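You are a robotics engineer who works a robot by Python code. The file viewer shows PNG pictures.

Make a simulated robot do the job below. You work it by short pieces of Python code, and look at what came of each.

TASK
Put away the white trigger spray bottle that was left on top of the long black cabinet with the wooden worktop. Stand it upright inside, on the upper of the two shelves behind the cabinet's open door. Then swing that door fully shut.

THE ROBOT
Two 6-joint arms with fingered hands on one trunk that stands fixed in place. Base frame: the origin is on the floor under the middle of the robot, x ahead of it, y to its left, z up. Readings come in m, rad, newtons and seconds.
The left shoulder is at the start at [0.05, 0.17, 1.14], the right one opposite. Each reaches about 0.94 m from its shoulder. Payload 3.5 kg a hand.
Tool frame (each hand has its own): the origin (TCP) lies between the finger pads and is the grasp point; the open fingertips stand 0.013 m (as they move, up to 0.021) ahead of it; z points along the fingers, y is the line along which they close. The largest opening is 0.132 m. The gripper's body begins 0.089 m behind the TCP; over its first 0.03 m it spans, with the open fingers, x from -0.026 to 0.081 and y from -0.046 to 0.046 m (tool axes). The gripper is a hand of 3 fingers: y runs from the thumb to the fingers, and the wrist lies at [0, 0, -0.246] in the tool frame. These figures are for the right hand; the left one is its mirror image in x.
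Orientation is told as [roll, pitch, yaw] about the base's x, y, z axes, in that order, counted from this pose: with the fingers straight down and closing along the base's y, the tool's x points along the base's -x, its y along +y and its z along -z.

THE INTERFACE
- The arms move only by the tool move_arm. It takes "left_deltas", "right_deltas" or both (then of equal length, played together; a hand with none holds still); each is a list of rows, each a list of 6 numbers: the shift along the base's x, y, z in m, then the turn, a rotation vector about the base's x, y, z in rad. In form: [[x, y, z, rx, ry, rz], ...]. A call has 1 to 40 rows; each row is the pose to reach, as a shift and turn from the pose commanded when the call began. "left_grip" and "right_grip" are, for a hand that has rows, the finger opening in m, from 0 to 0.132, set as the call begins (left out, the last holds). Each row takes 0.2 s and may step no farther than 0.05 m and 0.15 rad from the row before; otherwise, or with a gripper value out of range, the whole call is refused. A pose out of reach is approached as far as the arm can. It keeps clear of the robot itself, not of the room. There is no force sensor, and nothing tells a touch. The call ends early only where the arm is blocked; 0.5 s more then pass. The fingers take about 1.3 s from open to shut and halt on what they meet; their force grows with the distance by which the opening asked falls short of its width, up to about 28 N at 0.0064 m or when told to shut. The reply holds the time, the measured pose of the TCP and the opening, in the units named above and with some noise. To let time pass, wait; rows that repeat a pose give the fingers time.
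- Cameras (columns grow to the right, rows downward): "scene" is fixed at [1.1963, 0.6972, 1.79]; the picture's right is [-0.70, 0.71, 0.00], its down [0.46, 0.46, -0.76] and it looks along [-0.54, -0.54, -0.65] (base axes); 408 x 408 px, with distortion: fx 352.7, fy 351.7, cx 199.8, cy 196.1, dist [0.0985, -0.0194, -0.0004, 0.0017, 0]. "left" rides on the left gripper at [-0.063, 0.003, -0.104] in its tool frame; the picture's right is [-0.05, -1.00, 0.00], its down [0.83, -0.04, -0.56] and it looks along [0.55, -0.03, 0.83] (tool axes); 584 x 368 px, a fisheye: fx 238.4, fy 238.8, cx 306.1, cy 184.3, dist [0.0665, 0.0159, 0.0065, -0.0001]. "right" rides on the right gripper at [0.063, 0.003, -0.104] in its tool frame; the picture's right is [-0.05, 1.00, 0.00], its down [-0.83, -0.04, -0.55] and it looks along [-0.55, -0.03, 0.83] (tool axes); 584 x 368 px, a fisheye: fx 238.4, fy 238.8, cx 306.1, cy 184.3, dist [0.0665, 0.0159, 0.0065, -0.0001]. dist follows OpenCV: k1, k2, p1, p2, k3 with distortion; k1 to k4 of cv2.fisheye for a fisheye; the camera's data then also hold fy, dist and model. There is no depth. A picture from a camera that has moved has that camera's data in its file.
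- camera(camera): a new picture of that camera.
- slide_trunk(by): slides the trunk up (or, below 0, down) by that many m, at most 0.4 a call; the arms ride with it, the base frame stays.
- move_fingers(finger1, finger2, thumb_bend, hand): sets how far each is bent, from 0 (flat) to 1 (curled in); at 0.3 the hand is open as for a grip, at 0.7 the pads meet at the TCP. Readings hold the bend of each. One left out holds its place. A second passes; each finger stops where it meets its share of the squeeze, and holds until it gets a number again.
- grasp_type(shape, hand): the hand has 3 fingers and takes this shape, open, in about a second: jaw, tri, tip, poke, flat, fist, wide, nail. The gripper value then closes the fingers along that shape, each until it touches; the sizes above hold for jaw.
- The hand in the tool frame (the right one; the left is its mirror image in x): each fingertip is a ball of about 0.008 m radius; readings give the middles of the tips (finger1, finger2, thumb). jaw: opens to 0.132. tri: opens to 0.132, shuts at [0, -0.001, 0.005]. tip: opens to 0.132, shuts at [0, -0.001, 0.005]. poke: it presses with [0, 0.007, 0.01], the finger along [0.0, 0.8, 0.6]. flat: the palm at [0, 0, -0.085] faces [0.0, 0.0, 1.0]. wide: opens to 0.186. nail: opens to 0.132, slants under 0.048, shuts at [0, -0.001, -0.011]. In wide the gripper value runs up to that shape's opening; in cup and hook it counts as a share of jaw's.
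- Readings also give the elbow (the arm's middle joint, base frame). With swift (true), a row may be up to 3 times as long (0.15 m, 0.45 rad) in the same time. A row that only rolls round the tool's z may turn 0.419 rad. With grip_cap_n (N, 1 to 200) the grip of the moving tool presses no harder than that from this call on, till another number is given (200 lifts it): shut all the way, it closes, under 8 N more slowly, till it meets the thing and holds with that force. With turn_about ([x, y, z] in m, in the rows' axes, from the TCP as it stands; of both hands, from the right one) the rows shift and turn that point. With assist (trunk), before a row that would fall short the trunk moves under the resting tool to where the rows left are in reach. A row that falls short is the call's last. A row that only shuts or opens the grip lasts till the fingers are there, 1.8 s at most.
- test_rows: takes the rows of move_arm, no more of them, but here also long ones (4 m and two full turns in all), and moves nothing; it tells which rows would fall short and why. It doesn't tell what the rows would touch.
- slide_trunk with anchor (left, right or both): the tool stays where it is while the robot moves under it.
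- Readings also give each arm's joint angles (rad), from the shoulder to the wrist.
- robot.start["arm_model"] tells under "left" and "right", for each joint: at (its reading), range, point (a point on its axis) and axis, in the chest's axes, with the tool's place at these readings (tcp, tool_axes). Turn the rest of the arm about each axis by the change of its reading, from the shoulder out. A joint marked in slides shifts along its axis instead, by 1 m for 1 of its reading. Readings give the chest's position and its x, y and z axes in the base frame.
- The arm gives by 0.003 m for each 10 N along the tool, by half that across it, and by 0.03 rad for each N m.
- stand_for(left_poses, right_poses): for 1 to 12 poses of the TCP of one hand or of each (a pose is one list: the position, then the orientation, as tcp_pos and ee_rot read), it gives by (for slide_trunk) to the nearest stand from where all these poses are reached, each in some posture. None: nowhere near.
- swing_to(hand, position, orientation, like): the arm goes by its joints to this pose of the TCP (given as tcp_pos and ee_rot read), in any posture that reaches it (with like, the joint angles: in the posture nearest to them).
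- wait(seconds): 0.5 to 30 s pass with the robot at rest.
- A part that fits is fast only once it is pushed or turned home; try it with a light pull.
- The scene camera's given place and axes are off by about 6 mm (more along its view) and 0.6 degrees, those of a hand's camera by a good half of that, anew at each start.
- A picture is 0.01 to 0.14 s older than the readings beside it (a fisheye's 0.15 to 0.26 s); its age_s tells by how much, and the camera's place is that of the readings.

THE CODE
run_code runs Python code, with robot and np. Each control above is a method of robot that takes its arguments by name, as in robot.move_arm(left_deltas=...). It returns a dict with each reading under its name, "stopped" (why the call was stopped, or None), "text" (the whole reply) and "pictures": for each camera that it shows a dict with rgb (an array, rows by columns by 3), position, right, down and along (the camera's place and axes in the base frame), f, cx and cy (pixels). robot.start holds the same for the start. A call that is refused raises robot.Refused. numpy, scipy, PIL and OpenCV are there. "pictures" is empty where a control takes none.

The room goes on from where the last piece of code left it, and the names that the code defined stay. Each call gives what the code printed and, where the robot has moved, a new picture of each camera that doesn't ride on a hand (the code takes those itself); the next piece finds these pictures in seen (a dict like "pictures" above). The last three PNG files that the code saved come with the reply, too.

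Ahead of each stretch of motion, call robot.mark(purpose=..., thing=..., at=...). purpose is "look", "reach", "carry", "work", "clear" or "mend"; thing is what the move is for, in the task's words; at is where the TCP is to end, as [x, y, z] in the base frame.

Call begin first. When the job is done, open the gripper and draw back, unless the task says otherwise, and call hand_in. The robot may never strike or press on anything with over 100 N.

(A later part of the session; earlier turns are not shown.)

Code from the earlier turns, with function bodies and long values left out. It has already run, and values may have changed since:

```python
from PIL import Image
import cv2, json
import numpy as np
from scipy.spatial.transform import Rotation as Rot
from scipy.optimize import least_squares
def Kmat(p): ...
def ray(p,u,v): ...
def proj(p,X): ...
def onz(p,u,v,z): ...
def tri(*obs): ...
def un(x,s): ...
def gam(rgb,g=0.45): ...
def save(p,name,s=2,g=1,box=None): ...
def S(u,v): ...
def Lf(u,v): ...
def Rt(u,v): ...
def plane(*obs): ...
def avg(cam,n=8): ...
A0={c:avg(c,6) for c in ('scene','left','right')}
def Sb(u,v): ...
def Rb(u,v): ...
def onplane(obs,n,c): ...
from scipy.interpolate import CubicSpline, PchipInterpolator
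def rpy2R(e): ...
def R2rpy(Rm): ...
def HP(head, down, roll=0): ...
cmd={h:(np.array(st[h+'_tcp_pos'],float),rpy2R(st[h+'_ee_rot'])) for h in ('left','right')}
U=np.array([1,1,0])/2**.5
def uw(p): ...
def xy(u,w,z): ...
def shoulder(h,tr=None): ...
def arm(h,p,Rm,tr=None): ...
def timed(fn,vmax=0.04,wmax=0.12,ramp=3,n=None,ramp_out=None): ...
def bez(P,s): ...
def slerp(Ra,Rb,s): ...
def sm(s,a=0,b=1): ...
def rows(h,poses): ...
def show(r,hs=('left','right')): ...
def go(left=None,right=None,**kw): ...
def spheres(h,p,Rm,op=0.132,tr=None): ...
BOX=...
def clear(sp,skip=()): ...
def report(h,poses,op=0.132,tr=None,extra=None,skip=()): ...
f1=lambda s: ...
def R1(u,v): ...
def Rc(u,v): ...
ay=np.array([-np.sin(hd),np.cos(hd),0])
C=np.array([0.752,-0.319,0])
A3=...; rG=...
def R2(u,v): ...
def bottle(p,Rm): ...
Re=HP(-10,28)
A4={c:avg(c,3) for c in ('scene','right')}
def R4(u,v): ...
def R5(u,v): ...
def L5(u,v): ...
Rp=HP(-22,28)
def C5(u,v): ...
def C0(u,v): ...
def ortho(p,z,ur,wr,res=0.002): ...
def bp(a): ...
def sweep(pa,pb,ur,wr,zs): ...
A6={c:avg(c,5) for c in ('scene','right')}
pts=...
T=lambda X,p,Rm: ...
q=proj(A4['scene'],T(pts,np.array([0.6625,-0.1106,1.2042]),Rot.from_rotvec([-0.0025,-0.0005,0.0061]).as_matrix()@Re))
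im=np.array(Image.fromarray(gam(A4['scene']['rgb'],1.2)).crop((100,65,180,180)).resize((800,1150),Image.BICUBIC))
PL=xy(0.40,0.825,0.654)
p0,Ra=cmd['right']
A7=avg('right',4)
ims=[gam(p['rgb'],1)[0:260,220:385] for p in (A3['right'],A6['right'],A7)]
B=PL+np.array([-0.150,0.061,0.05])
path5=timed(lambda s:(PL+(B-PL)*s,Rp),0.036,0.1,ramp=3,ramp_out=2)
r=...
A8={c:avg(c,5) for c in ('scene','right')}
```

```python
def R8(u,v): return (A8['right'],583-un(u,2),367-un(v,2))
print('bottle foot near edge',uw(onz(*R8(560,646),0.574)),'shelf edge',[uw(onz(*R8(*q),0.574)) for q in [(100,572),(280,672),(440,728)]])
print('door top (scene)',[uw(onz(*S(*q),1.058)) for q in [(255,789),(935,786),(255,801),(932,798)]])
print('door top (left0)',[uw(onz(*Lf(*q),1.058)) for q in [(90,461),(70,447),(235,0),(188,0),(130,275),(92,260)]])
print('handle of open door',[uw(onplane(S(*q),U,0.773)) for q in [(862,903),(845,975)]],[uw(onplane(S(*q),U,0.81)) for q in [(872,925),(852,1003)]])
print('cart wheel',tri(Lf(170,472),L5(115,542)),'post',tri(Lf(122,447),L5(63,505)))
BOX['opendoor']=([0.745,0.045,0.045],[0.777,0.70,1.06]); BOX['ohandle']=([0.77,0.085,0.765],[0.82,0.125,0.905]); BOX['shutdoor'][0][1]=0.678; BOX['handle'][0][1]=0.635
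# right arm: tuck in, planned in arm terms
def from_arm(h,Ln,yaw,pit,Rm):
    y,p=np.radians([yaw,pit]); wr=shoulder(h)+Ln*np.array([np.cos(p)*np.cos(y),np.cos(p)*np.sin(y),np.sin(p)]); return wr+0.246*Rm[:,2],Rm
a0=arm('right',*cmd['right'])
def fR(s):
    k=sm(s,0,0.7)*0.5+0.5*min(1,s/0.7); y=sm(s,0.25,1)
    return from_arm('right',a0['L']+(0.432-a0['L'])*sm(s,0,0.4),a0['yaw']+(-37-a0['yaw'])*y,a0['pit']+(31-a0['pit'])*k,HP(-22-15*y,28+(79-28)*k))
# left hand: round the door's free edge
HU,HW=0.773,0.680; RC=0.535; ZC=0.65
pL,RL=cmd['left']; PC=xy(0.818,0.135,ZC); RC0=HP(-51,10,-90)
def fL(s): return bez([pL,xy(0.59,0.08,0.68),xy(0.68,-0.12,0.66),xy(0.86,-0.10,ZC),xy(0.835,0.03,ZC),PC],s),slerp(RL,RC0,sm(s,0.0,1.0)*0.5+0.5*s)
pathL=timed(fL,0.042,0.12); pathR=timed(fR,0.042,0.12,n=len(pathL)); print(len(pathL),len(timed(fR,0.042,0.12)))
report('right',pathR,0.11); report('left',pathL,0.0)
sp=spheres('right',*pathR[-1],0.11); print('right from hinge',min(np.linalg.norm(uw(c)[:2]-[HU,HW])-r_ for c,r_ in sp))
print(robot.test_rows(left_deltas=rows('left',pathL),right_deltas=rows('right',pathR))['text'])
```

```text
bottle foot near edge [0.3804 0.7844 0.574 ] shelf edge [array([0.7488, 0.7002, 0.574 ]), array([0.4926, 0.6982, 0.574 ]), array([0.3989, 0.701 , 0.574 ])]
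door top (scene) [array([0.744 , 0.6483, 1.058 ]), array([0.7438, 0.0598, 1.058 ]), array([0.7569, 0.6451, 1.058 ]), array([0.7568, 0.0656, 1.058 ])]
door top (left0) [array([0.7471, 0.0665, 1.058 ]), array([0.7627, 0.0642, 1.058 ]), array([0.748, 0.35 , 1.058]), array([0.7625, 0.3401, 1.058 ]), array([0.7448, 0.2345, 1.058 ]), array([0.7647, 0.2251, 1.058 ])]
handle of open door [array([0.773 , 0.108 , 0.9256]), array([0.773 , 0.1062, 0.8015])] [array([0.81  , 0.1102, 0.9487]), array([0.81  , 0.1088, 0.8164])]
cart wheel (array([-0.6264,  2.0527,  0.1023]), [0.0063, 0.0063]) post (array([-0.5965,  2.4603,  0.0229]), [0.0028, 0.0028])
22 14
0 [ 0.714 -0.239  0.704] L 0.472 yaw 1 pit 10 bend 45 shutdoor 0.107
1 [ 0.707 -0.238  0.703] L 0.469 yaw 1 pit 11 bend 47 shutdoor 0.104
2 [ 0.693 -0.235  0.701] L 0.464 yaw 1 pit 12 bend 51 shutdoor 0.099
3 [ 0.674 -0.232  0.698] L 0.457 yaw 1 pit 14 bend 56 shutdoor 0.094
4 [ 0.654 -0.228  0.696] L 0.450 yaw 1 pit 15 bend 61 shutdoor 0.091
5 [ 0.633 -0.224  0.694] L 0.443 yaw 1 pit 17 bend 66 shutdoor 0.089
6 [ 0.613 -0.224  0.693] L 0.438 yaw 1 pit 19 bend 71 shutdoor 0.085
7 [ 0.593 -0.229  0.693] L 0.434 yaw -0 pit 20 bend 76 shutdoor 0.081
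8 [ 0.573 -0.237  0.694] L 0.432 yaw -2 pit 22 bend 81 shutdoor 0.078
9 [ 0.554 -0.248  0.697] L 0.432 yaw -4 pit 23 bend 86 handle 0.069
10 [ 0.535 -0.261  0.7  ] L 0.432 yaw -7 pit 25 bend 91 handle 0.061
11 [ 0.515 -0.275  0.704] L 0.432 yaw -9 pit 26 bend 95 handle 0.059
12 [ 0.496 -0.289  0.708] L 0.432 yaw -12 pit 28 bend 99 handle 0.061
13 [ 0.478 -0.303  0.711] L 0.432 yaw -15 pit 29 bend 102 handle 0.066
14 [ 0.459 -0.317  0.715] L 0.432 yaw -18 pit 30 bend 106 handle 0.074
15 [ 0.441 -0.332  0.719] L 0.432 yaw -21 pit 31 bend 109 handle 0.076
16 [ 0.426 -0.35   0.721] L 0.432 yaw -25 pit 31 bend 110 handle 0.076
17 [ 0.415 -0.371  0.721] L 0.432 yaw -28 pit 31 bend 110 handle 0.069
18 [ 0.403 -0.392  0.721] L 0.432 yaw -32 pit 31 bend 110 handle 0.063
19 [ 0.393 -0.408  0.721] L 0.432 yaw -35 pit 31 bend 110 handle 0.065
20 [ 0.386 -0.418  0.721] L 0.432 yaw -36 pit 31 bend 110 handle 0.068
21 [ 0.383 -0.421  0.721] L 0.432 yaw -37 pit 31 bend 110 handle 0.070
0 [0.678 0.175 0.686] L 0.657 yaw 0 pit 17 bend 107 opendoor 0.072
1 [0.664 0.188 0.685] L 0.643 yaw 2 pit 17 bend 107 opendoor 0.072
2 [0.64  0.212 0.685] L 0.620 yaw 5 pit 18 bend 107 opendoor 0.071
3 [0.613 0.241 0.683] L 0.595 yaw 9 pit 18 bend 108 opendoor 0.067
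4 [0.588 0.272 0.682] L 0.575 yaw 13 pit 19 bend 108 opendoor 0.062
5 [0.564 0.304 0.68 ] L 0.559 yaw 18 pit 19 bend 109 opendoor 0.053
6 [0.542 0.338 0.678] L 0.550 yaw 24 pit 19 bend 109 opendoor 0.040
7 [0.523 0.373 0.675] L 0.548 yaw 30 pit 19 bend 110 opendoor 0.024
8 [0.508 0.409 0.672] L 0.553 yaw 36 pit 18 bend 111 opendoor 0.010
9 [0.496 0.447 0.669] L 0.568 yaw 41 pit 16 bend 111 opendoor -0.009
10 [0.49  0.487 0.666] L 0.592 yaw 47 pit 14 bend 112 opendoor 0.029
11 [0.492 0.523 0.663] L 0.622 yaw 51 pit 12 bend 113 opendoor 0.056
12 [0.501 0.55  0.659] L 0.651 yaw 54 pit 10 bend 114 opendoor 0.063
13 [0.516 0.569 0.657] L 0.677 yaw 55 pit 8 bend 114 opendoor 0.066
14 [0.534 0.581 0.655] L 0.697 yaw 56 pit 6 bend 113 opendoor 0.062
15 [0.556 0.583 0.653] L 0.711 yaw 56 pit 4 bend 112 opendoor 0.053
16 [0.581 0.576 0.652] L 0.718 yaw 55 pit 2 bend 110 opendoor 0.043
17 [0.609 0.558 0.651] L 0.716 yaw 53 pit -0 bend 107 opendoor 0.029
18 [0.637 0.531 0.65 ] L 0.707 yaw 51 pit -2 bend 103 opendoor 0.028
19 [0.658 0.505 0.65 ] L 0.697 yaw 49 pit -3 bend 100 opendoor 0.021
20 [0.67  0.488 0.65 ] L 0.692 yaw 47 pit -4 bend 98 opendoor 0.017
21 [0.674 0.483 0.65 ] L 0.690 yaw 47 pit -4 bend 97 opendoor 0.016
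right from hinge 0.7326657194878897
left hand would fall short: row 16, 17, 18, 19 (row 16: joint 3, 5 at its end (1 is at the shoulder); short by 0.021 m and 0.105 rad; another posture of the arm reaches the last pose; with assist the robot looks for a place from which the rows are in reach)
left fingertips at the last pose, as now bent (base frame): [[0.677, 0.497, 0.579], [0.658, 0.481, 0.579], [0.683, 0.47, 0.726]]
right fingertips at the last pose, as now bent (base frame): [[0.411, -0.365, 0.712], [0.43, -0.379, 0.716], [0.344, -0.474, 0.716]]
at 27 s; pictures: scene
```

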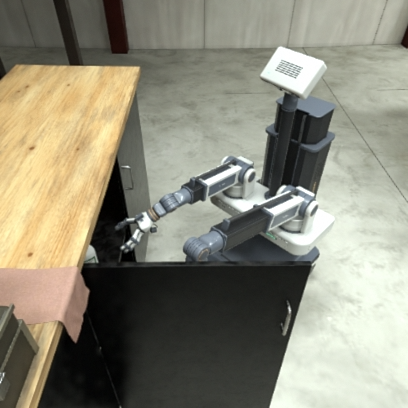

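```python
from scipy.optimize import minimize
BOX['opendoor']=([0.743,0.048,0.045],[0.770,0.70,1.06]); BOX['ohandle']=([0.765,0.09,0.765],[0.815,0.125,0.93])
HU,HW=0.768,0.680
PC=xy(0.815,0.125,ZC); RC0=HP(-52,10,-90); print(arm('left',PC,RC0))
rv=Rot.from_matrix(RC0@RL.T).as_rotvec()
def mk(x):
    P=[pL]+[x[3*i:3*i+3] for i in range(3)]+[PC]; Q=[np.zeros(3)]+[x[9+3*i:12+3*i] for i in range(3)]+[rv]
    return lambda s:(bez(P,s),Rot.from_rotvec(bez(Q,s)).as_matrix()@RL)
ss=np.linspace(0,1,33)
def res(x):
    f=mk(x); ps=[f(s) for s in ss]; o=[]
    for s,(p,Rm) in zip(ss,ps):
        a=arm('left',p,Rm); sp=spheres('left',p,Rm,0.132*max(0,1-s*2.5)); c=uw(np.array([q[0] for q in sp])); rr=np.array([q[1] for q in sp]); lo,hi=map(np.array,BOX['opendoor'])
        d=(np.linalg.norm(np.maximum(0,np.maximum(lo-c,c-hi)),axis=1)-rr).min(); need=0.06-0.04*sm(s,0.75,1)
        o+=[8*max(0,need-d),8*max(0,a['L']-0.688),8*max(0,0.44-a['L']),0.05*max(0,a['bend']-109)]
    for (p,Ra),(q,Rb) in zip(ps[:-1],ps[1:]): o+=list(q-p)+list(0.2*Rot.from_matrix(Rb@Ra.T).as_rotvec())
    return np.array(o)
x0=np.r_[xy(0.55,0.05,0.68),xy(0.68,-0.2,0.66),xy(0.85,-0.05,ZC),rv*.2,rv*.45,rv*.8]
sol=least_squares(res,x0,max_nfev=40); fL=mk(sol.x)
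pathL=timed(fL,0.042,0.12); pathR=timed(fR,0.042,0.12,n=len(pathL)); report('left',pathL,0.0)
print(robot.test_rows(left_deltas=rows('left',pathL),right_deltas=rows('right',pathR))['text'])
def door_pt(th,r_,off):
    t=np.radians(th); return xy(HU-r_*np.cos(t)+off*np.sin(t),HW-r_*np.sin(t)-off*np.cos(t),ZC)
hdg=PchipInterpolator([0,20,40,55,70,82,90],[-68,-78,-83,-81,-71,-62,-56])
def push_pose(th,gap=0.0,r_=0.535):
    Rm=HP(float(hdg(np.clip(th,0,90))),10,-90); t=np.radians(th); n=xy(np.sin(t),-np.cos(t),0)
    tips=np.array([[0.012,0.008,0.005],[-0.012,0.008,0.005],[0,-0.009,0.004]])@Rm.T
    lead=0.008-(tips@n).min()
    return door_pt(th,r_,lead+gap),Rm
for th in range(90,-1,-10):
    p,Rm=push_pose(th); a=arm('left',p,Rm); print(th,p,'L %.3f yaw %.0f pit %.0f bend %.0f'%(a['L'],a['yaw'],a['pit'],a['bend']),'to right arm %.3f'%min(np.linalg.norm(c-d)-r1-r2 for c,r1 in spheres('left',p,Rm,0) for d,r2 in spheres('right',*pathR[-1],0.11)))
```

```text
{'L': np.float64(0.6912592707895544), 'yaw': np.float64(47.54344480571527), 'pit': np.float64(-3.9221280839651347), 'bend': np.float64(98.68584261625091), 'wr': array([0.5155, 0.6788, 0.6927])}
0 [0.68  0.174 0.686] L 0.657 yaw 1 pit 17 bend 107 opendoor 0.069
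1 [0.67  0.185 0.685] L 0.641 yaw 2 pit 17 bend 106 opendoor 0.066
2 [0.649 0.203 0.684] L 0.611 yaw 5 pit 18 bend 103 opendoor 0.065
3 [0.621 0.225 0.682] L 0.570 yaw 10 pit 19 bend 101 opendoor 0.068
4 [0.592 0.248 0.68 ] L 0.529 yaw 15 pit 19 bend 98 opendoor 0.073
5 [0.563 0.272 0.678] L 0.493 yaw 22 pit 19 bend 96 opendoor 0.076
6 [0.535 0.299 0.676] L 0.466 yaw 29 pit 18 bend 95 opendoor 0.077
7 [0.511 0.33  0.673] L 0.452 yaw 37 pit 16 bend 96 opendoor 0.072
8 [0.491 0.366 0.671] L 0.455 yaw 45 pit 13 bend 97 opendoor 0.061
9 [0.479 0.405 0.668] L 0.472 yaw 52 pit 10 bend 100 opendoor 0.064
10 [0.474 0.446 0.666] L 0.500 yaw 57 pit 7 bend 101 opendoor 0.073
11 [0.478 0.487 0.664] L 0.536 yaw 60 pit 5 bend 103 opendoor 0.061
12 [0.492 0.526 0.662] L 0.576 yaw 61 pit 3 bend 103 opendoor 0.061
13 [0.517 0.558 0.66 ] L 0.617 yaw 61 pit 1 bend 103 opendoor 0.061
14 [0.555 0.572 0.657] L 0.654 yaw 59 pit -0 bend 101 opendoor 0.051
15 [0.594 0.562 0.655] L 0.675 yaw 56 pit -1 bend 100 opendoor 0.033
16 [0.627 0.536 0.653] L 0.685 yaw 53 pit -2 bend 100 opendoor 0.031
17 [0.649 0.51  0.651] L 0.689 yaw 50 pit -3 bend 99 opendoor 0.024
18 [0.661 0.494 0.65 ] L 0.691 yaw 48 pit -4 bend 99 opendoor 0.022
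19 [0.665 0.488 0.65 ] L 0.691 yaw 48 pit -4 bend 99 opendoor 0.021
every row is in reach
left fingertips at the last pose, as now bent (base frame): [[0.668, 0.501, 0.579], [0.649, 0.487, 0.579], [0.674, 0.474, 0.726]]
right fingertips at the last pose, as now bent (base frame): [[0.411, -0.365, 0.712], [0.43, -0.379, 0.716], [0.344, -0.474, 0.716]]
90 [0.6601 0.455  0.65  ] L 0.681 yaw 46 pit -4 bend 101 to right arm 0.292
80 [0.5972 0.3857 0.65  ] L 0.618 yaw 45 pit -4 bend 107 to right arm 0.287
70 [0.547  0.3054 0.65  ] L 0.557 yaw 41 pit -5 bend 111 to right arm 0.280
60 [0.5114 0.2166 0.65  ] L 0.504 yaw 34 pit -5 bend 112 to right arm 0.272
50 [0.4922 0.1229 0.65  ] L 0.454 yaw 25 pit -6 bend 106 to right arm 0.263
40 [0.4897 0.029  0.65  ] L 0.425 yaw 14 pit -6 bend 95 to right arm 0.253
30 [ 0.5036 -0.0632  0.65  ] L 0.420 yaw 1 pit -6 bend 81 to right arm 0.244
20 [ 0.533  -0.1511  0.65  ] L 0.443 yaw -11 pit -6 bend 66 to right arm 0.227
10 [ 0.5769 -0.2322  0.65  ] L 0.492 yaw -20 pit -6 bend 53 to right arm 0.191
0 [ 0.6343 -0.3048  0.65  ] L 0.555 yaw -27 pit -5 bend 41 to right arm 0.192
at 27 s; pictures: scene
```

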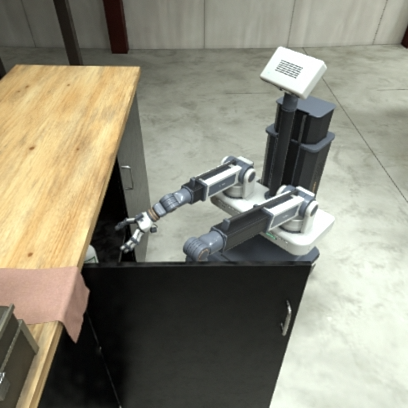

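```python
print('arms apart',min(min(np.linalg.norm(c-d)-r1-r2 for c,r1 in spheres('left',*a,0.132) for d,r2 in spheres('right',*b,0.11)) for a,b in zip(pathL,pathR)))
robot.mark(purpose='reach',thing="cabinet's open door",at=[float(x) for x in PC])
r=go(left=pathL,right=pathR,left_grip=0.0); print(r['left_fingertips'])
A9={c:avg(c,4) for c in ('scene','right','left')}
save(A9['left'],'a.png',2,0.55); save(A9['right'],'b.png',2,0.6); save(A9['scene'],'c.png',3,0.7)
```

```text
arms apart 0.21254381111013887
t 32.0 stopped None chest [0.0001, 0.0002, 0.7396]
left tcp [0.6624 0.4876 0.6516] err [-0.0023 -0.0003  0.0016] roterr [ 0.0029  0.0048 -0.0002] open 0.0 q [0.833, 1.508, 0.0, 0.269, 1.381, -1.726, 1.48]
right tcp [ 0.3817 -0.4208  0.7206] err [-0.0015  0.0003 -0.0004] roterr [-0.0018 -0.0024  0.0028] open 0.1108 q [0.651, 2.114, 0.0, 0.01, 0.002, -1.918, -1.578]
[[-0.0118, 0.0052, 0.0062], [0.0121, 0.0051, 0.0057], [-0.0002, -0.0085, 0.0052]]
at 32 s; pictures: scene, a.png, b.png, c.png
```

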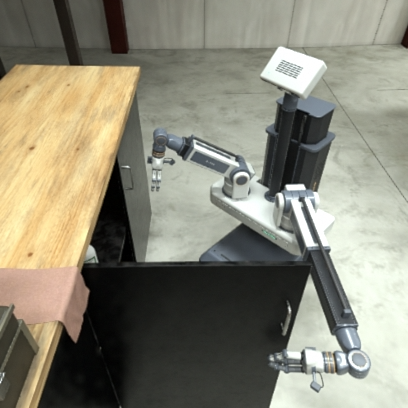

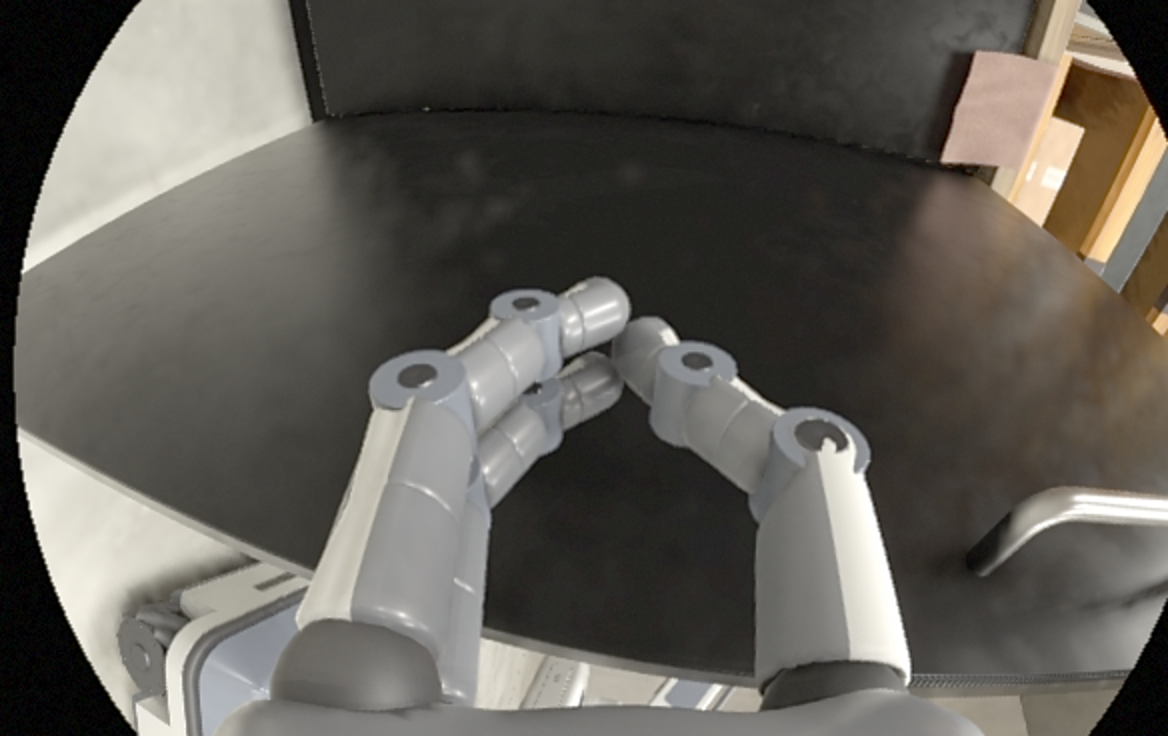

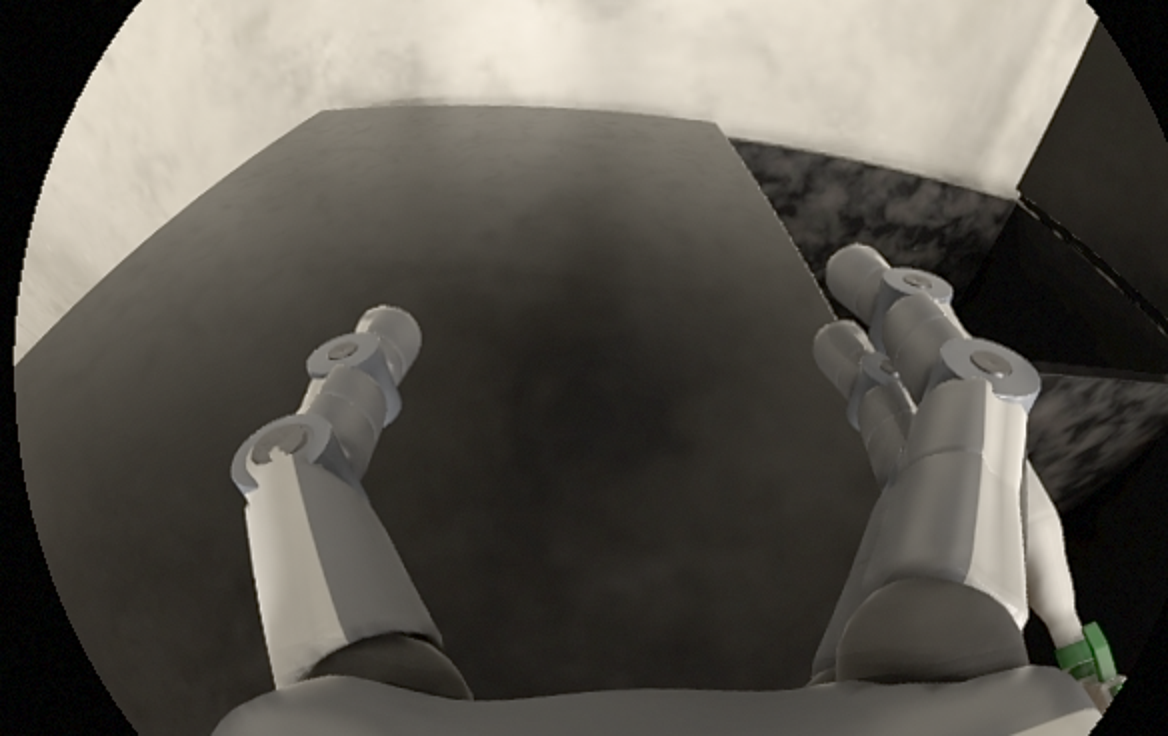

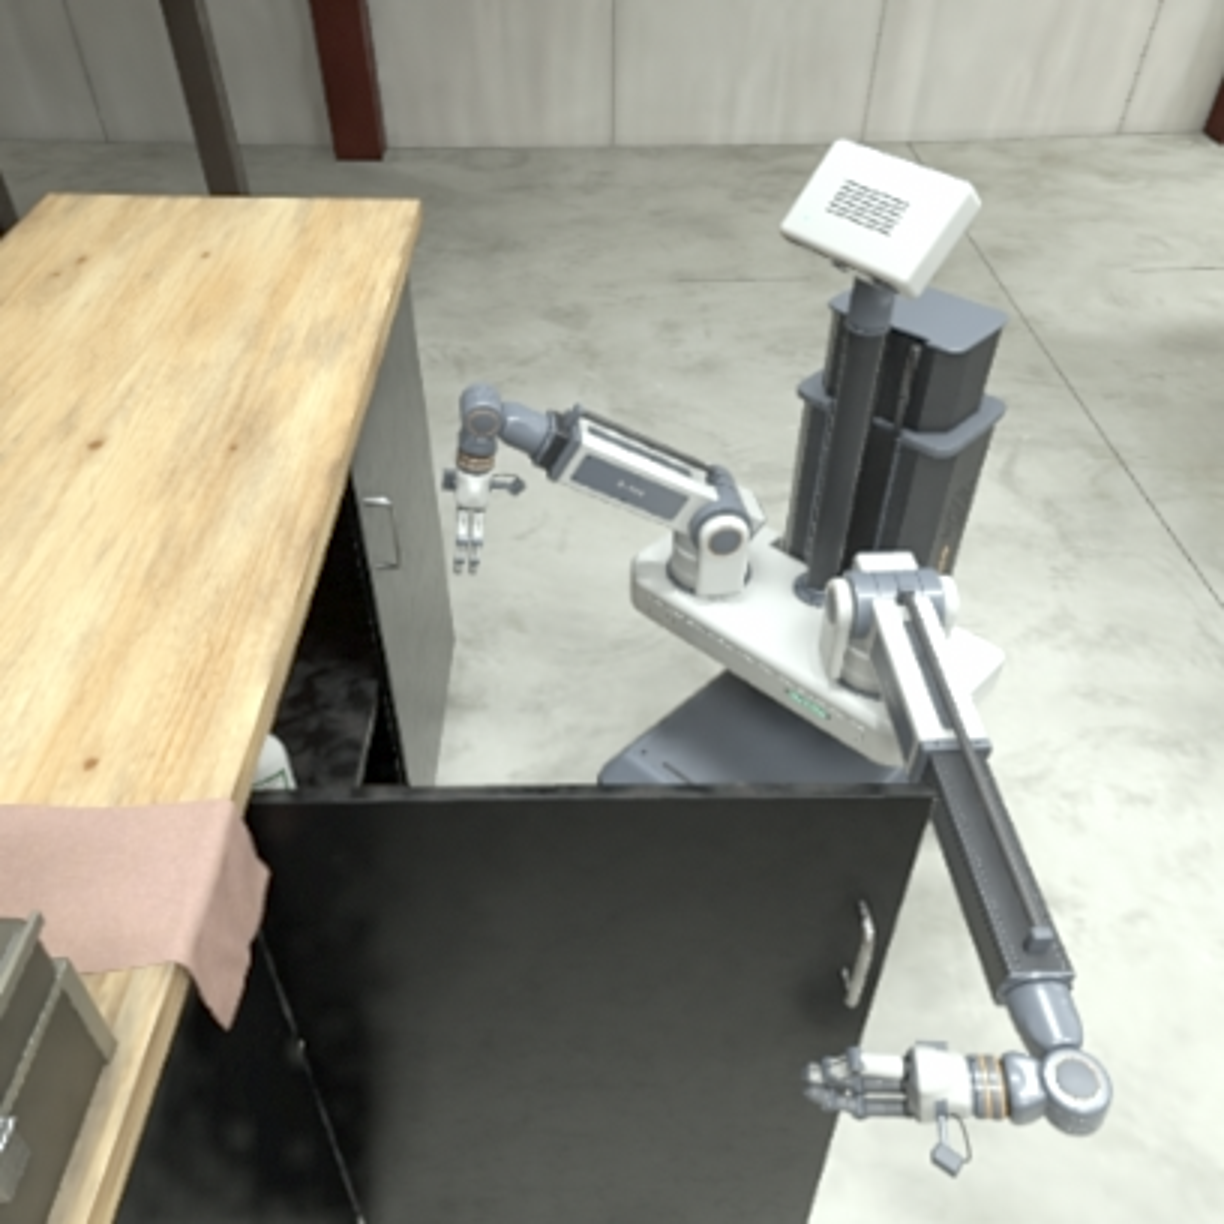

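```python
def L9(u,v): return (A9['left'],un(u,2),un(v,2))
def R9(u,v): return (A9['right'],un(u,2),un(v,2))
def vline(*obs):
    A=[];b=[]
    for o in obs:
        p,d=ray(*o); n=np.array([-d[1],d[0]]); n/=np.linalg.norm(n); A.append(n); b.append(n@p[:2])
    A=np.array(A);b=np.array(b); x=np.linalg.lstsq(A,b,rcond=None)[0]; return uw(np.r_[x,0])[:2],(A@x-b).round(4)
print('shut door edge (outer)',vline(R9(718,123),R9(775,213),R9(833,314),Rt(440,90),Rt(200,128),Rt(60,172),Lf(843,181),Lf(1000,272),L5(935,233),L5(1160,397)))
X,e=tri(R9(718,123),Rt(440,90),Lf(843,181),L5(935,233)); print(uw(X),e, 'far bottom corner',uw(onz(*R9(321,112),X[2])))
print('hinge line',vline(L9(328,118),L9(600,114),L9(930,163),S(262,940),S(300,1045),S(360,1220)))
X,e=tri(L9(975,570),S(843,974)); print('handle foot',uw(X),e)
print('free edge outer',vline(L9(25,428),L9(300,568),L9(600,657),L9(1100,672),S(932,798),S(870,1012),S(808,1220)))
print('door bottom outer',[uw(onz(*L9(*q),0.07)) for q in [(315,122),(170,190),(25,272)]],'top',[uw(onz(*L9(*q),1.057)) for q in [(988,183),(1080,258),(1165,340)]])
```

```text
shut door edge (outer) (array([0.1475, 0.6751]), array([-0.0015,  0.0001,  0.0001,  0.0012,  0.0041,  0.0002, -0.004 ,
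       -0.005 , -0.0001,  0.0033]))
[0.1424 0.6775 0.0962] [0.0082, 0.0046, 0.0058, 0.0028] far bottom corner [-0.4641  0.6745  0.0962]
hinge line (array([0.7654, 0.6755]), array([ 0.0001,  0.0001, -0.0002, -0.0007,  0.0003,  0.0004]))
handle foot [0.7603 0.1034 0.7806] [0.0007, 0.0007]
free edge outer (array([0.7617, 0.0665]), array([-0.0013,  0.0012,  0.0016, -0.0015, -0.0013,  0.0012, -0.    ]))
door bottom outer [array([0.762 , 0.6681, 0.07  ]), array([0.7592, 0.386 , 0.07  ]), array([0.7601, 0.1955, 0.07  ])] top [array([0.7645, 0.6465, 1.057 ]), array([0.7627, 0.4357, 1.057 ]), array([0.7608, 0.3048, 1.057 ])]
at 32 s; pictures: none, as the robot has not moved
```

```python
HU,HW=0.763,0.676
hdg=PchipInterpolator([0,15,32,45,60,75,90],[-70,-81,-88,-86,-77,-66,-56])
def push2(th,gap=0.0): return push_pose(th,gap,0.525)
pS,RS=cmd['left']; q90,R90=push2(90)
print('gap now',uw(pS-q90))
def fD(s):
    th=93.3*(1-s); p,Rm=push2(th)
    pa,Ra_=push2(93.3); k=1-sm(s,0,0.12)
    return p+k*(pS-pa), Rot.from_rotvec(k*Rot.from_matrix(RS@Ra_.T).as_rotvec()).as_matrix()@Rm
pathD=timed(fD,0.031,0.1,ramp=7,ramp_out=12); print(len(pathD))
for i,(p,Rm) in enumerate(pathD):
    a=arm('left',p,Rm); c=uw(p); th=np.degrees(np.arctan2(HW-c[1],HU-c[0]))
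    print(i,c.round(3),'th %.1f L %.3f yaw %.0f bend %.0f step %.3f'%(th,a['L'],a['yaw'],a['bend'],np.linalg.norm(p-(pathD[i-1][0] if i else pS))))
print(robot.test_rows(left_deltas=rows('left',pathD))['text'])
```

```text
gap now [ 0.0315 -0.026   0.    ]
38
0 [0.813 0.125 0.65 ] th 95.2 L 0.689 yaw 48 bend 99 step 0.002
1 [0.806 0.125 0.65 ] th 94.5 L 0.683 yaw 48 bend 99 step 0.007
2 [0.796 0.126 0.65 ] th 93.4 L 0.673 yaw 47 bend 99 step 0.011
3 [0.781 0.13  0.65 ] th 91.9 L 0.662 yaw 47 bend 100 step 0.015
4 [0.763 0.137 0.65 ] th 90.0 L 0.653 yaw 46 bend 101 step 0.020
5 [0.74  0.146 0.65 ] th 87.6 L 0.642 yaw 45 bend 103 step 0.024
6 [0.713 0.153 0.65 ] th 84.6 L 0.626 yaw 45 bend 104 step 0.028
7 [0.683 0.157 0.65 ] th 81.3 L 0.605 yaw 44 bend 106 step 0.030
8 [0.653 0.162 0.65 ] th 77.9 L 0.585 yaw 43 bend 107 step 0.030
9 [0.624 0.169 0.65 ] th 74.6 L 0.565 yaw 42 bend 108 step 0.030
10 [0.595 0.178 0.65 ] th 71.3 L 0.546 yaw 40 bend 109 step 0.030
11 [0.566 0.189 0.65 ] th 68.0 L 0.529 yaw 39 bend 110 step 0.030
12 [0.539 0.201 0.65 ] th 64.7 L 0.512 yaw 36 bend 110 step 0.030
13 [0.512 0.215 0.65 ] th 61.4 L 0.497 yaw 34 bend 110 step 0.030
14 [0.485 0.23  0.65 ] th 58.1 L 0.483 yaw 31 bend 109 step 0.030
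15 [0.46  0.247 0.65 ] th 54.8 L 0.473 yaw 28 bend 108 step 0.030
16 [0.436 0.265 0.65 ] th 51.5 L 0.464 yaw 25 bend 107 step 0.030
17 [0.413 0.285 0.65 ] th 48.1 L 0.456 yaw 21 bend 105 step 0.030
18 [0.391 0.306 0.65 ] th 44.8 L 0.449 yaw 17 bend 102 step 0.030
19 [0.37  0.328 0.65 ] th 41.5 L 0.445 yaw 13 bend 99 step 0.030
20 [0.35  0.351 0.65 ] th 38.2 L 0.444 yaw 9 bend 96 step 0.030
21 [0.332 0.376 0.65 ] th 34.9 L 0.446 yaw 5 bend 92 step 0.030
22 [0.316 0.401 0.65 ] th 31.6 L 0.450 yaw 2 bend 88 step 0.030
23 [0.3   0.427 0.65 ] th 28.3 L 0.455 yaw -2 bend 84 step 0.030
24 [0.287 0.454 0.65 ] th 25.0 L 0.460 yaw -6 bend 79 step 0.030
25 [0.275 0.482 0.65 ] th 21.6 L 0.468 yaw -9 bend 74 step 0.030
26 [0.265 0.51  0.65 ] th 18.5 L 0.477 yaw -13 bend 69 step 0.029
27 [0.257 0.535 0.65 ] th 15.6 L 0.489 yaw -15 bend 65 step 0.027
28 [0.251 0.558 0.65 ] th 13.0 L 0.500 yaw -17 bend 61 step 0.024
29 [0.247 0.579 0.65 ] th 10.6 L 0.511 yaw -19 bend 57 step 0.022
30 [0.244 0.598 0.65 ] th 8.5 L 0.522 yaw -21 bend 54 step 0.019
31 [0.241 0.614 0.65 ] th 6.7 L 0.531 yaw -22 bend 52 step 0.016
32 [0.24  0.628 0.65 ] th 5.2 L 0.539 yaw -23 bend 49 step 0.014
33 [0.239 0.64  0.65 ] th 4.0 L 0.546 yaw -24 bend 48 step 0.011
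34 [0.238 0.648 0.65 ] th 3.0 L 0.551 yaw -25 bend 46 step 0.009
35 [0.238 0.655 0.65 ] th 2.3 L 0.555 yaw -25 bend 45 step 0.006
36 [0.238 0.658 0.65 ] th 1.9 L 0.558 yaw -26 bend 44 step 0.004
37 [0.238 0.66  0.65 ] th 1.8 L 0.559 yaw -26 bend 44 step 0.001
every row is in reach
left fingertips at the last pose, as now bent (base frame): [[0.646, -0.299, 0.65], [0.624, -0.307, 0.65], [0.635, -0.302, 0.657]]
at 32 s; pictures: scene
```

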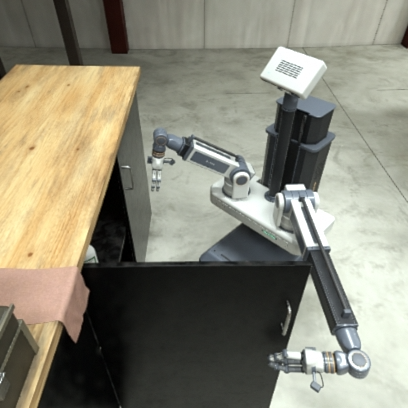

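```python
robot.mark(purpose='work',thing="cabinet's open door",at=[float(x) for x in pathD[-1][0]])
r=go(left=pathD); print(r['left_fingertips'],r['left_bend'])
A10={c:avg(c,4) for c in ('scene','right','left')}
save(A10['left'],'a.png',2,0.55); save(A10['right'],'b.png',2,0.6); save(A10['scene'],'c.png',3,0.7)
```

```text
t 40.5 stopped None chest [0.0002, -0.0006, 0.7395]
left tcp [ 0.6343 -0.2988  0.6528] err [-0.0005 -0.0006  0.0028] roterr [ 0.002   0.0039 -0.0001] open 0.0 q [-0.449, 1.492, 0.0, 0.138, 1.396, -0.771, 1.644]
[[-0.0119, 0.0003, 0.003], [0.0117, 0.0002, 0.0032], [0.0001, -0.0009, 0.0008]] [0.73, 0.73, 0.73]
at 41 s; pictures: scene, a.png, b.png, c.png
```

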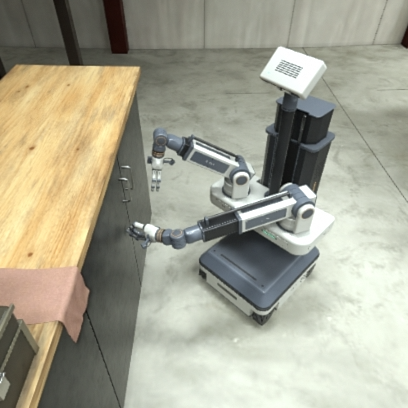

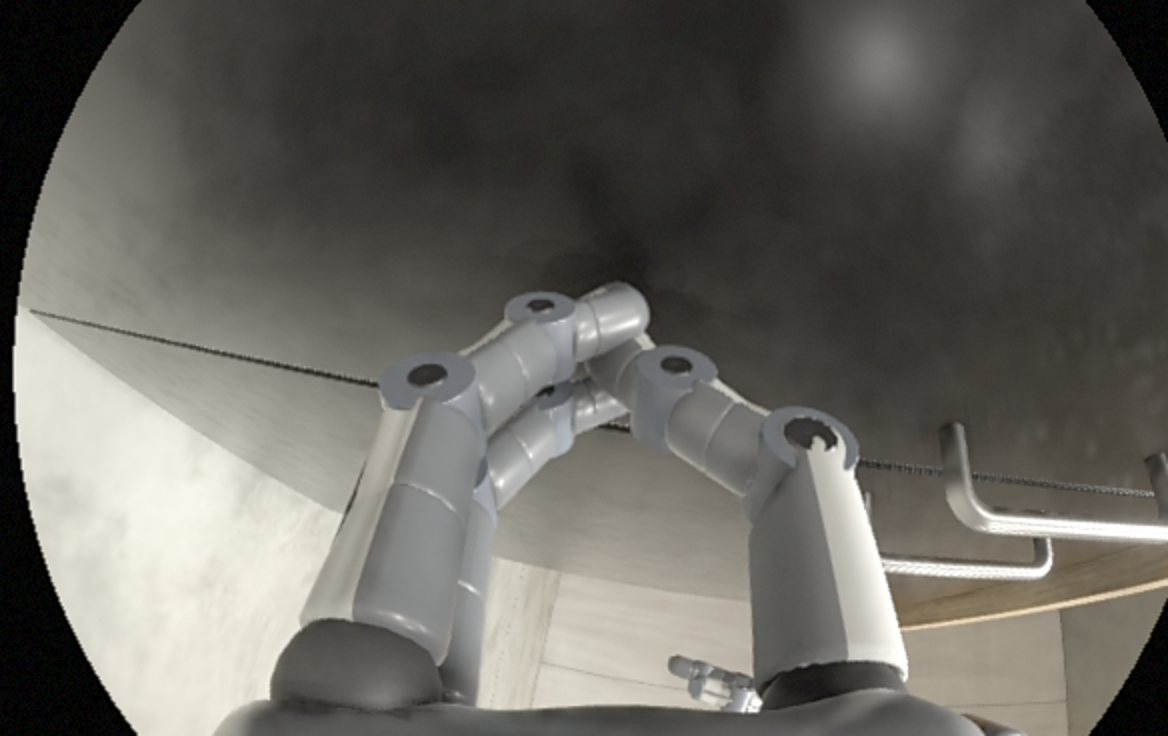

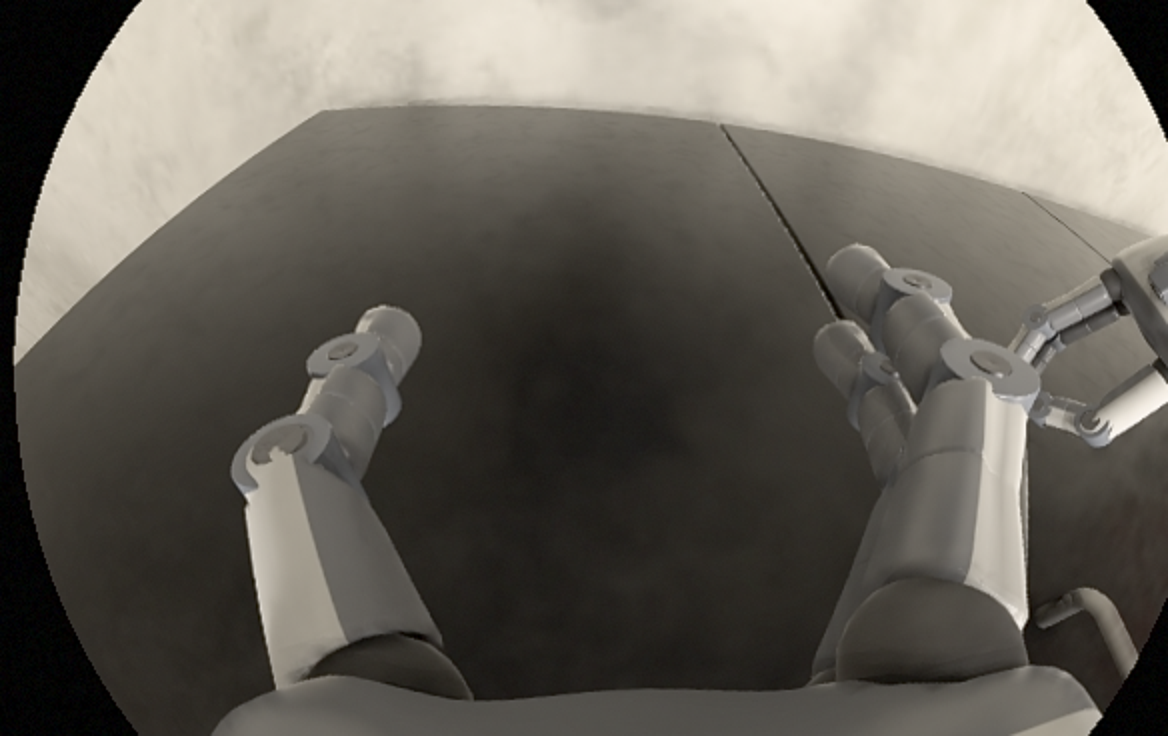

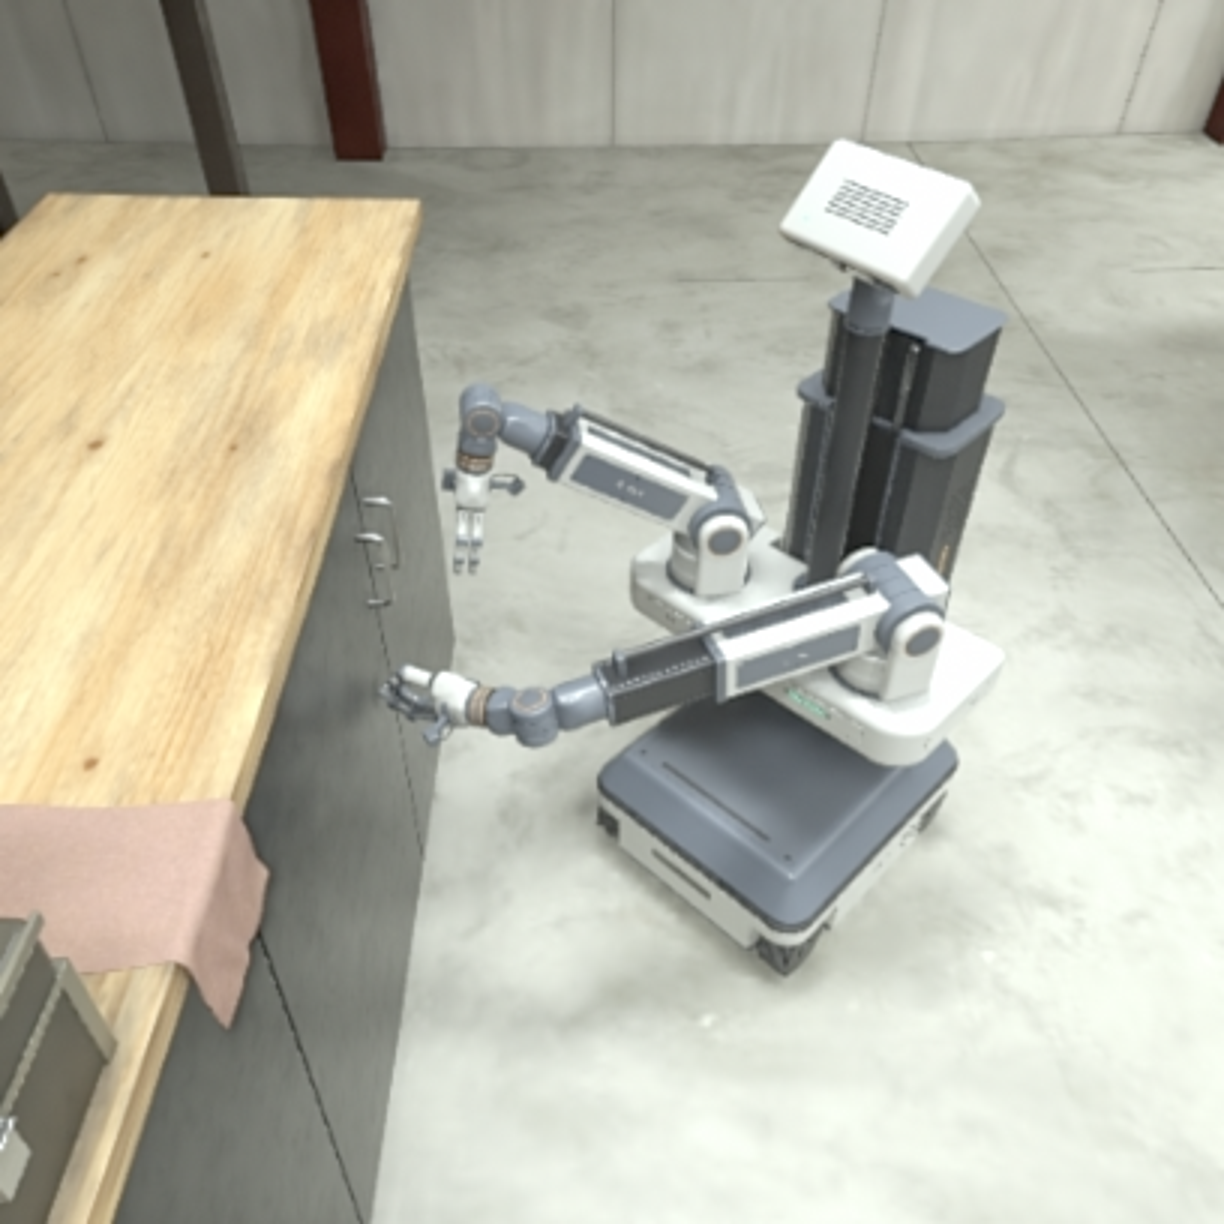

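```python
A10={c:avg(c,8) for c in ('scene','right','left')}
save(A10['right'],'a.png',10,0.7,(320,40,420,130)); save(A10['left'],'b.png',6,0.6,(410,190,584,320)); save(A10['left'],'c.png',10,0.7,(5,125,105,215))
def Lq(u,v): return (A10['left'],un(u,2),un(v,2))
def Rq(u,v): return (A10['right'],un(u,2),un(v,2))
print('bottom edge, neighbour',[uw(onz(*Rq(*q),0.09))[:2] for q in [(321,112),(520,106),(700,121)]])
print('bottom edge, this door',[uw(onz(*Rq(*q),0.09))[:2] for q in [(740,126),(880,153),(1022,192)]])
print('handle foot, this door',[uw(tri(Lq(952,428),Rq(1043,618),S(368,603))[0])],'neighbour',uw(tri(Lq(866,497),Rt(188,106),S(377,568))[0]))
print('handle bars',vline(Lq(1000,524),Lq(1150,531),Rq(1110,620),Rq(1128,660)),vline(Lq(900,566),Lq(1020,573),Rt(110,82),Rt(180,73)))
```

```text
bottom edge, neighbour [array([-0.4659,  0.6776]), array([-0.1473,  0.6739]), array([0.1188, 0.6737])]
bottom edge, this door [array([0.181 , 0.6724]), array([0.4268, 0.6715]), array([0.7641, 0.6711])]
handle foot, this door [array([0.1905, 0.6777, 0.782 ])] neighbour [0.1058 0.6786 0.7832]
handle bars (array([0.1967, 0.6417]), array([ 0.0004, -0.0004, -0.0001,  0.0001])) (array([0.0973, 0.6458]), array([-0.0002,  0.0002, -0.0004,  0.0004]))
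at 44 s; pictures: a.png, b.png, c.png
```

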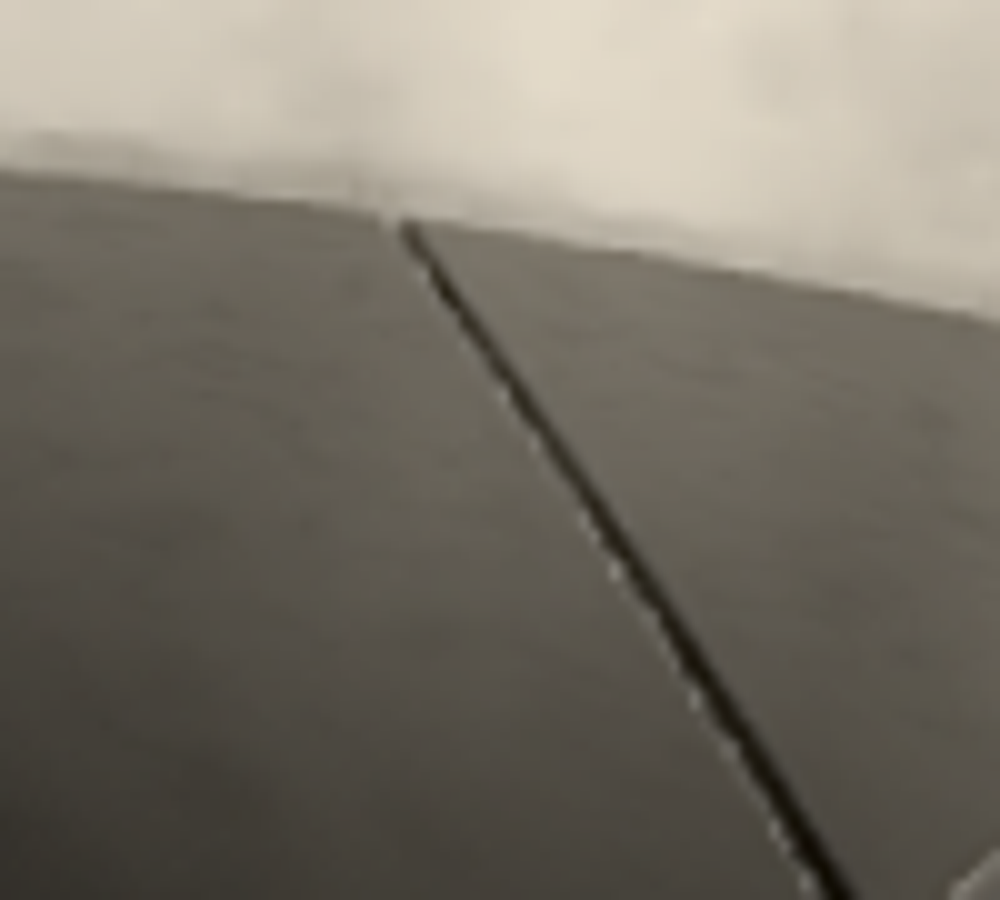

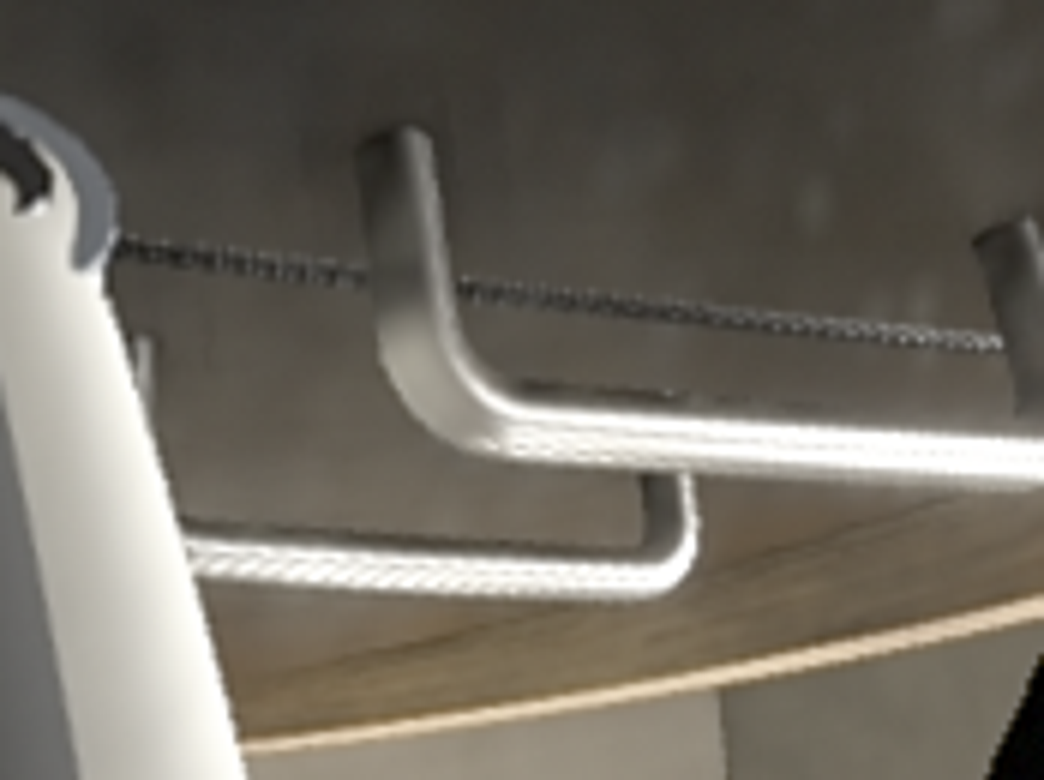

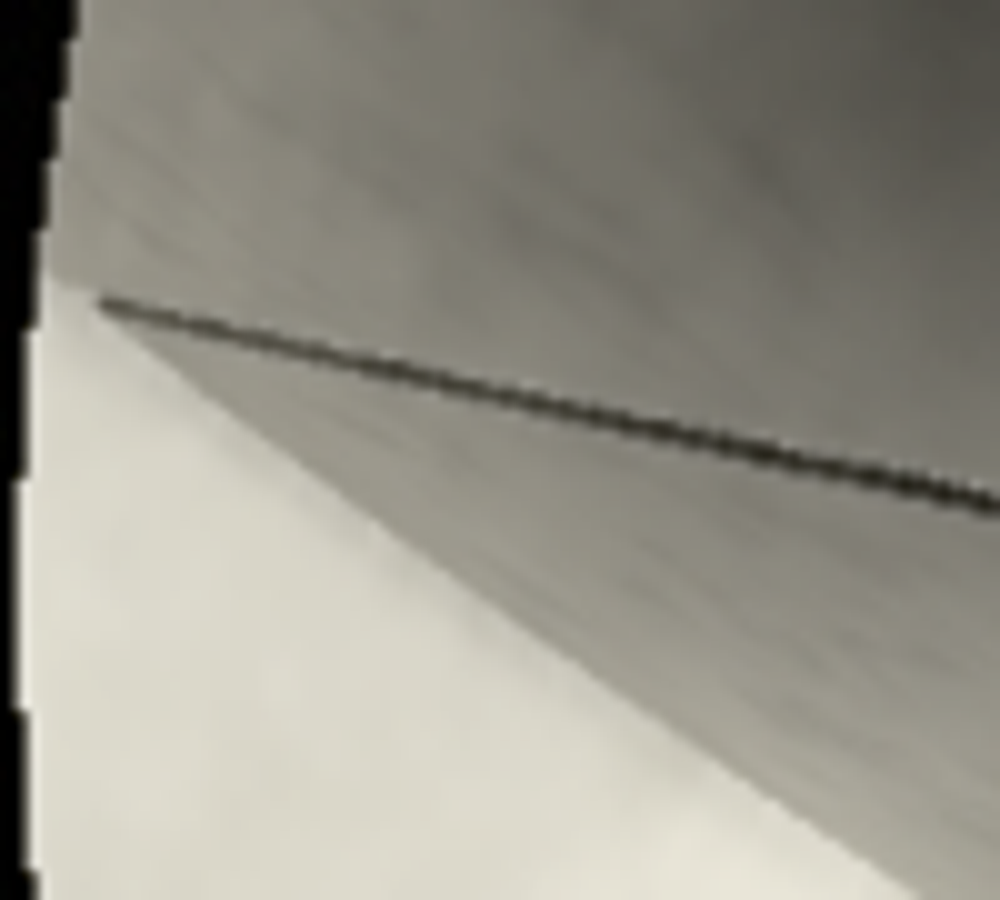

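```python
def edge_step(p):
    g=p['rgb'].astype(float).mean(2); pts=[]
    for c in list(range(290,355))+list(range(366,500)):
        v0=proj(p,xy(np.linspace(-.3,.75,400)[:,None],0.673,0.09)); vv=int(round(np.interp(c,v0[:,0],v0[:,1])))
        col=g[vv-3:vv+4,c]; mid=(col[0]+col[-1])/2; k=np.where((col[:-1]>=mid)&(col[1:]<mid))[0]
        if len(k): k=k[0]; pts.append(uw(onz(p,c,vv-3+k+(col[k]-mid)/(col[k]-col[k+1]),0.09))[:2])
    pts=np.array(pts); a=pts[pts[:,0]<0.145]; b=pts[pts[:,0]>0.15]
    fa=np.polyfit(a[:,0],a[:,1],1); fb=np.polyfit(b[:,0],b[:,1],1)
    print('n',len(a),len(b),'slopes deg',np.degrees([fa[0],fb[0]]),'step mm',1000*(np.polyval(fa,0.148)-np.polyval(fb,0.148)))
edge_step(A10['right'])
```

```text
n 65 134 slopes deg [-0.2334 -0.2126] step mm -0.0978574732483084
at 44 s; pictures: none, as the robot has not moved
```

```python
p0,Ra=cmd['left']; Bk=p0-0.125*Ra[:,2]
pathB=timed(lambda s:(p0+(Bk-p0)*s,Ra),0.034,0.1,ramp=1.5,ramp_out=3); print(arm('left',Bk,Ra))
robot.mark(purpose='clear',thing="cabinet's door",at=[float(x) for x in Bk])
r=go(left=pathB,left_grip=0.132)
A11={c:avg(c,6) for c in ('scene','right','left')}
edge_step(A11['right'])
save(A11['left'],'a.png',2,0.55); save(A11['scene'],'c.png',3,0.7)
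```

```text
{'L': np.float64(0.47716615713745636), 'yaw': np.float64(-15.19340144976654), 'pit': np.float64(-3.0725767004409703), 'bend': np.float64(54.82511362384945), 'wr': array([0.5098, 0.0451, 0.7144])}
t 45.7 stopped None chest [0.0002, -0.0005, 0.7395]
left tcp [ 0.5916 -0.1823  0.6739] err [-0.0011  0.0002  0.0022] roterr [ 0.002   0.0039 -0.0001] open 0.1306 q [-0.265, 1.525, 0.0, 0.054, 1.386, -0.956, 1.644]
n 65 134 slopes deg [-0.1166 -0.1893] step mm 0.3256258258187428
at 46 s; pictures: scene, a.png, c.png
```

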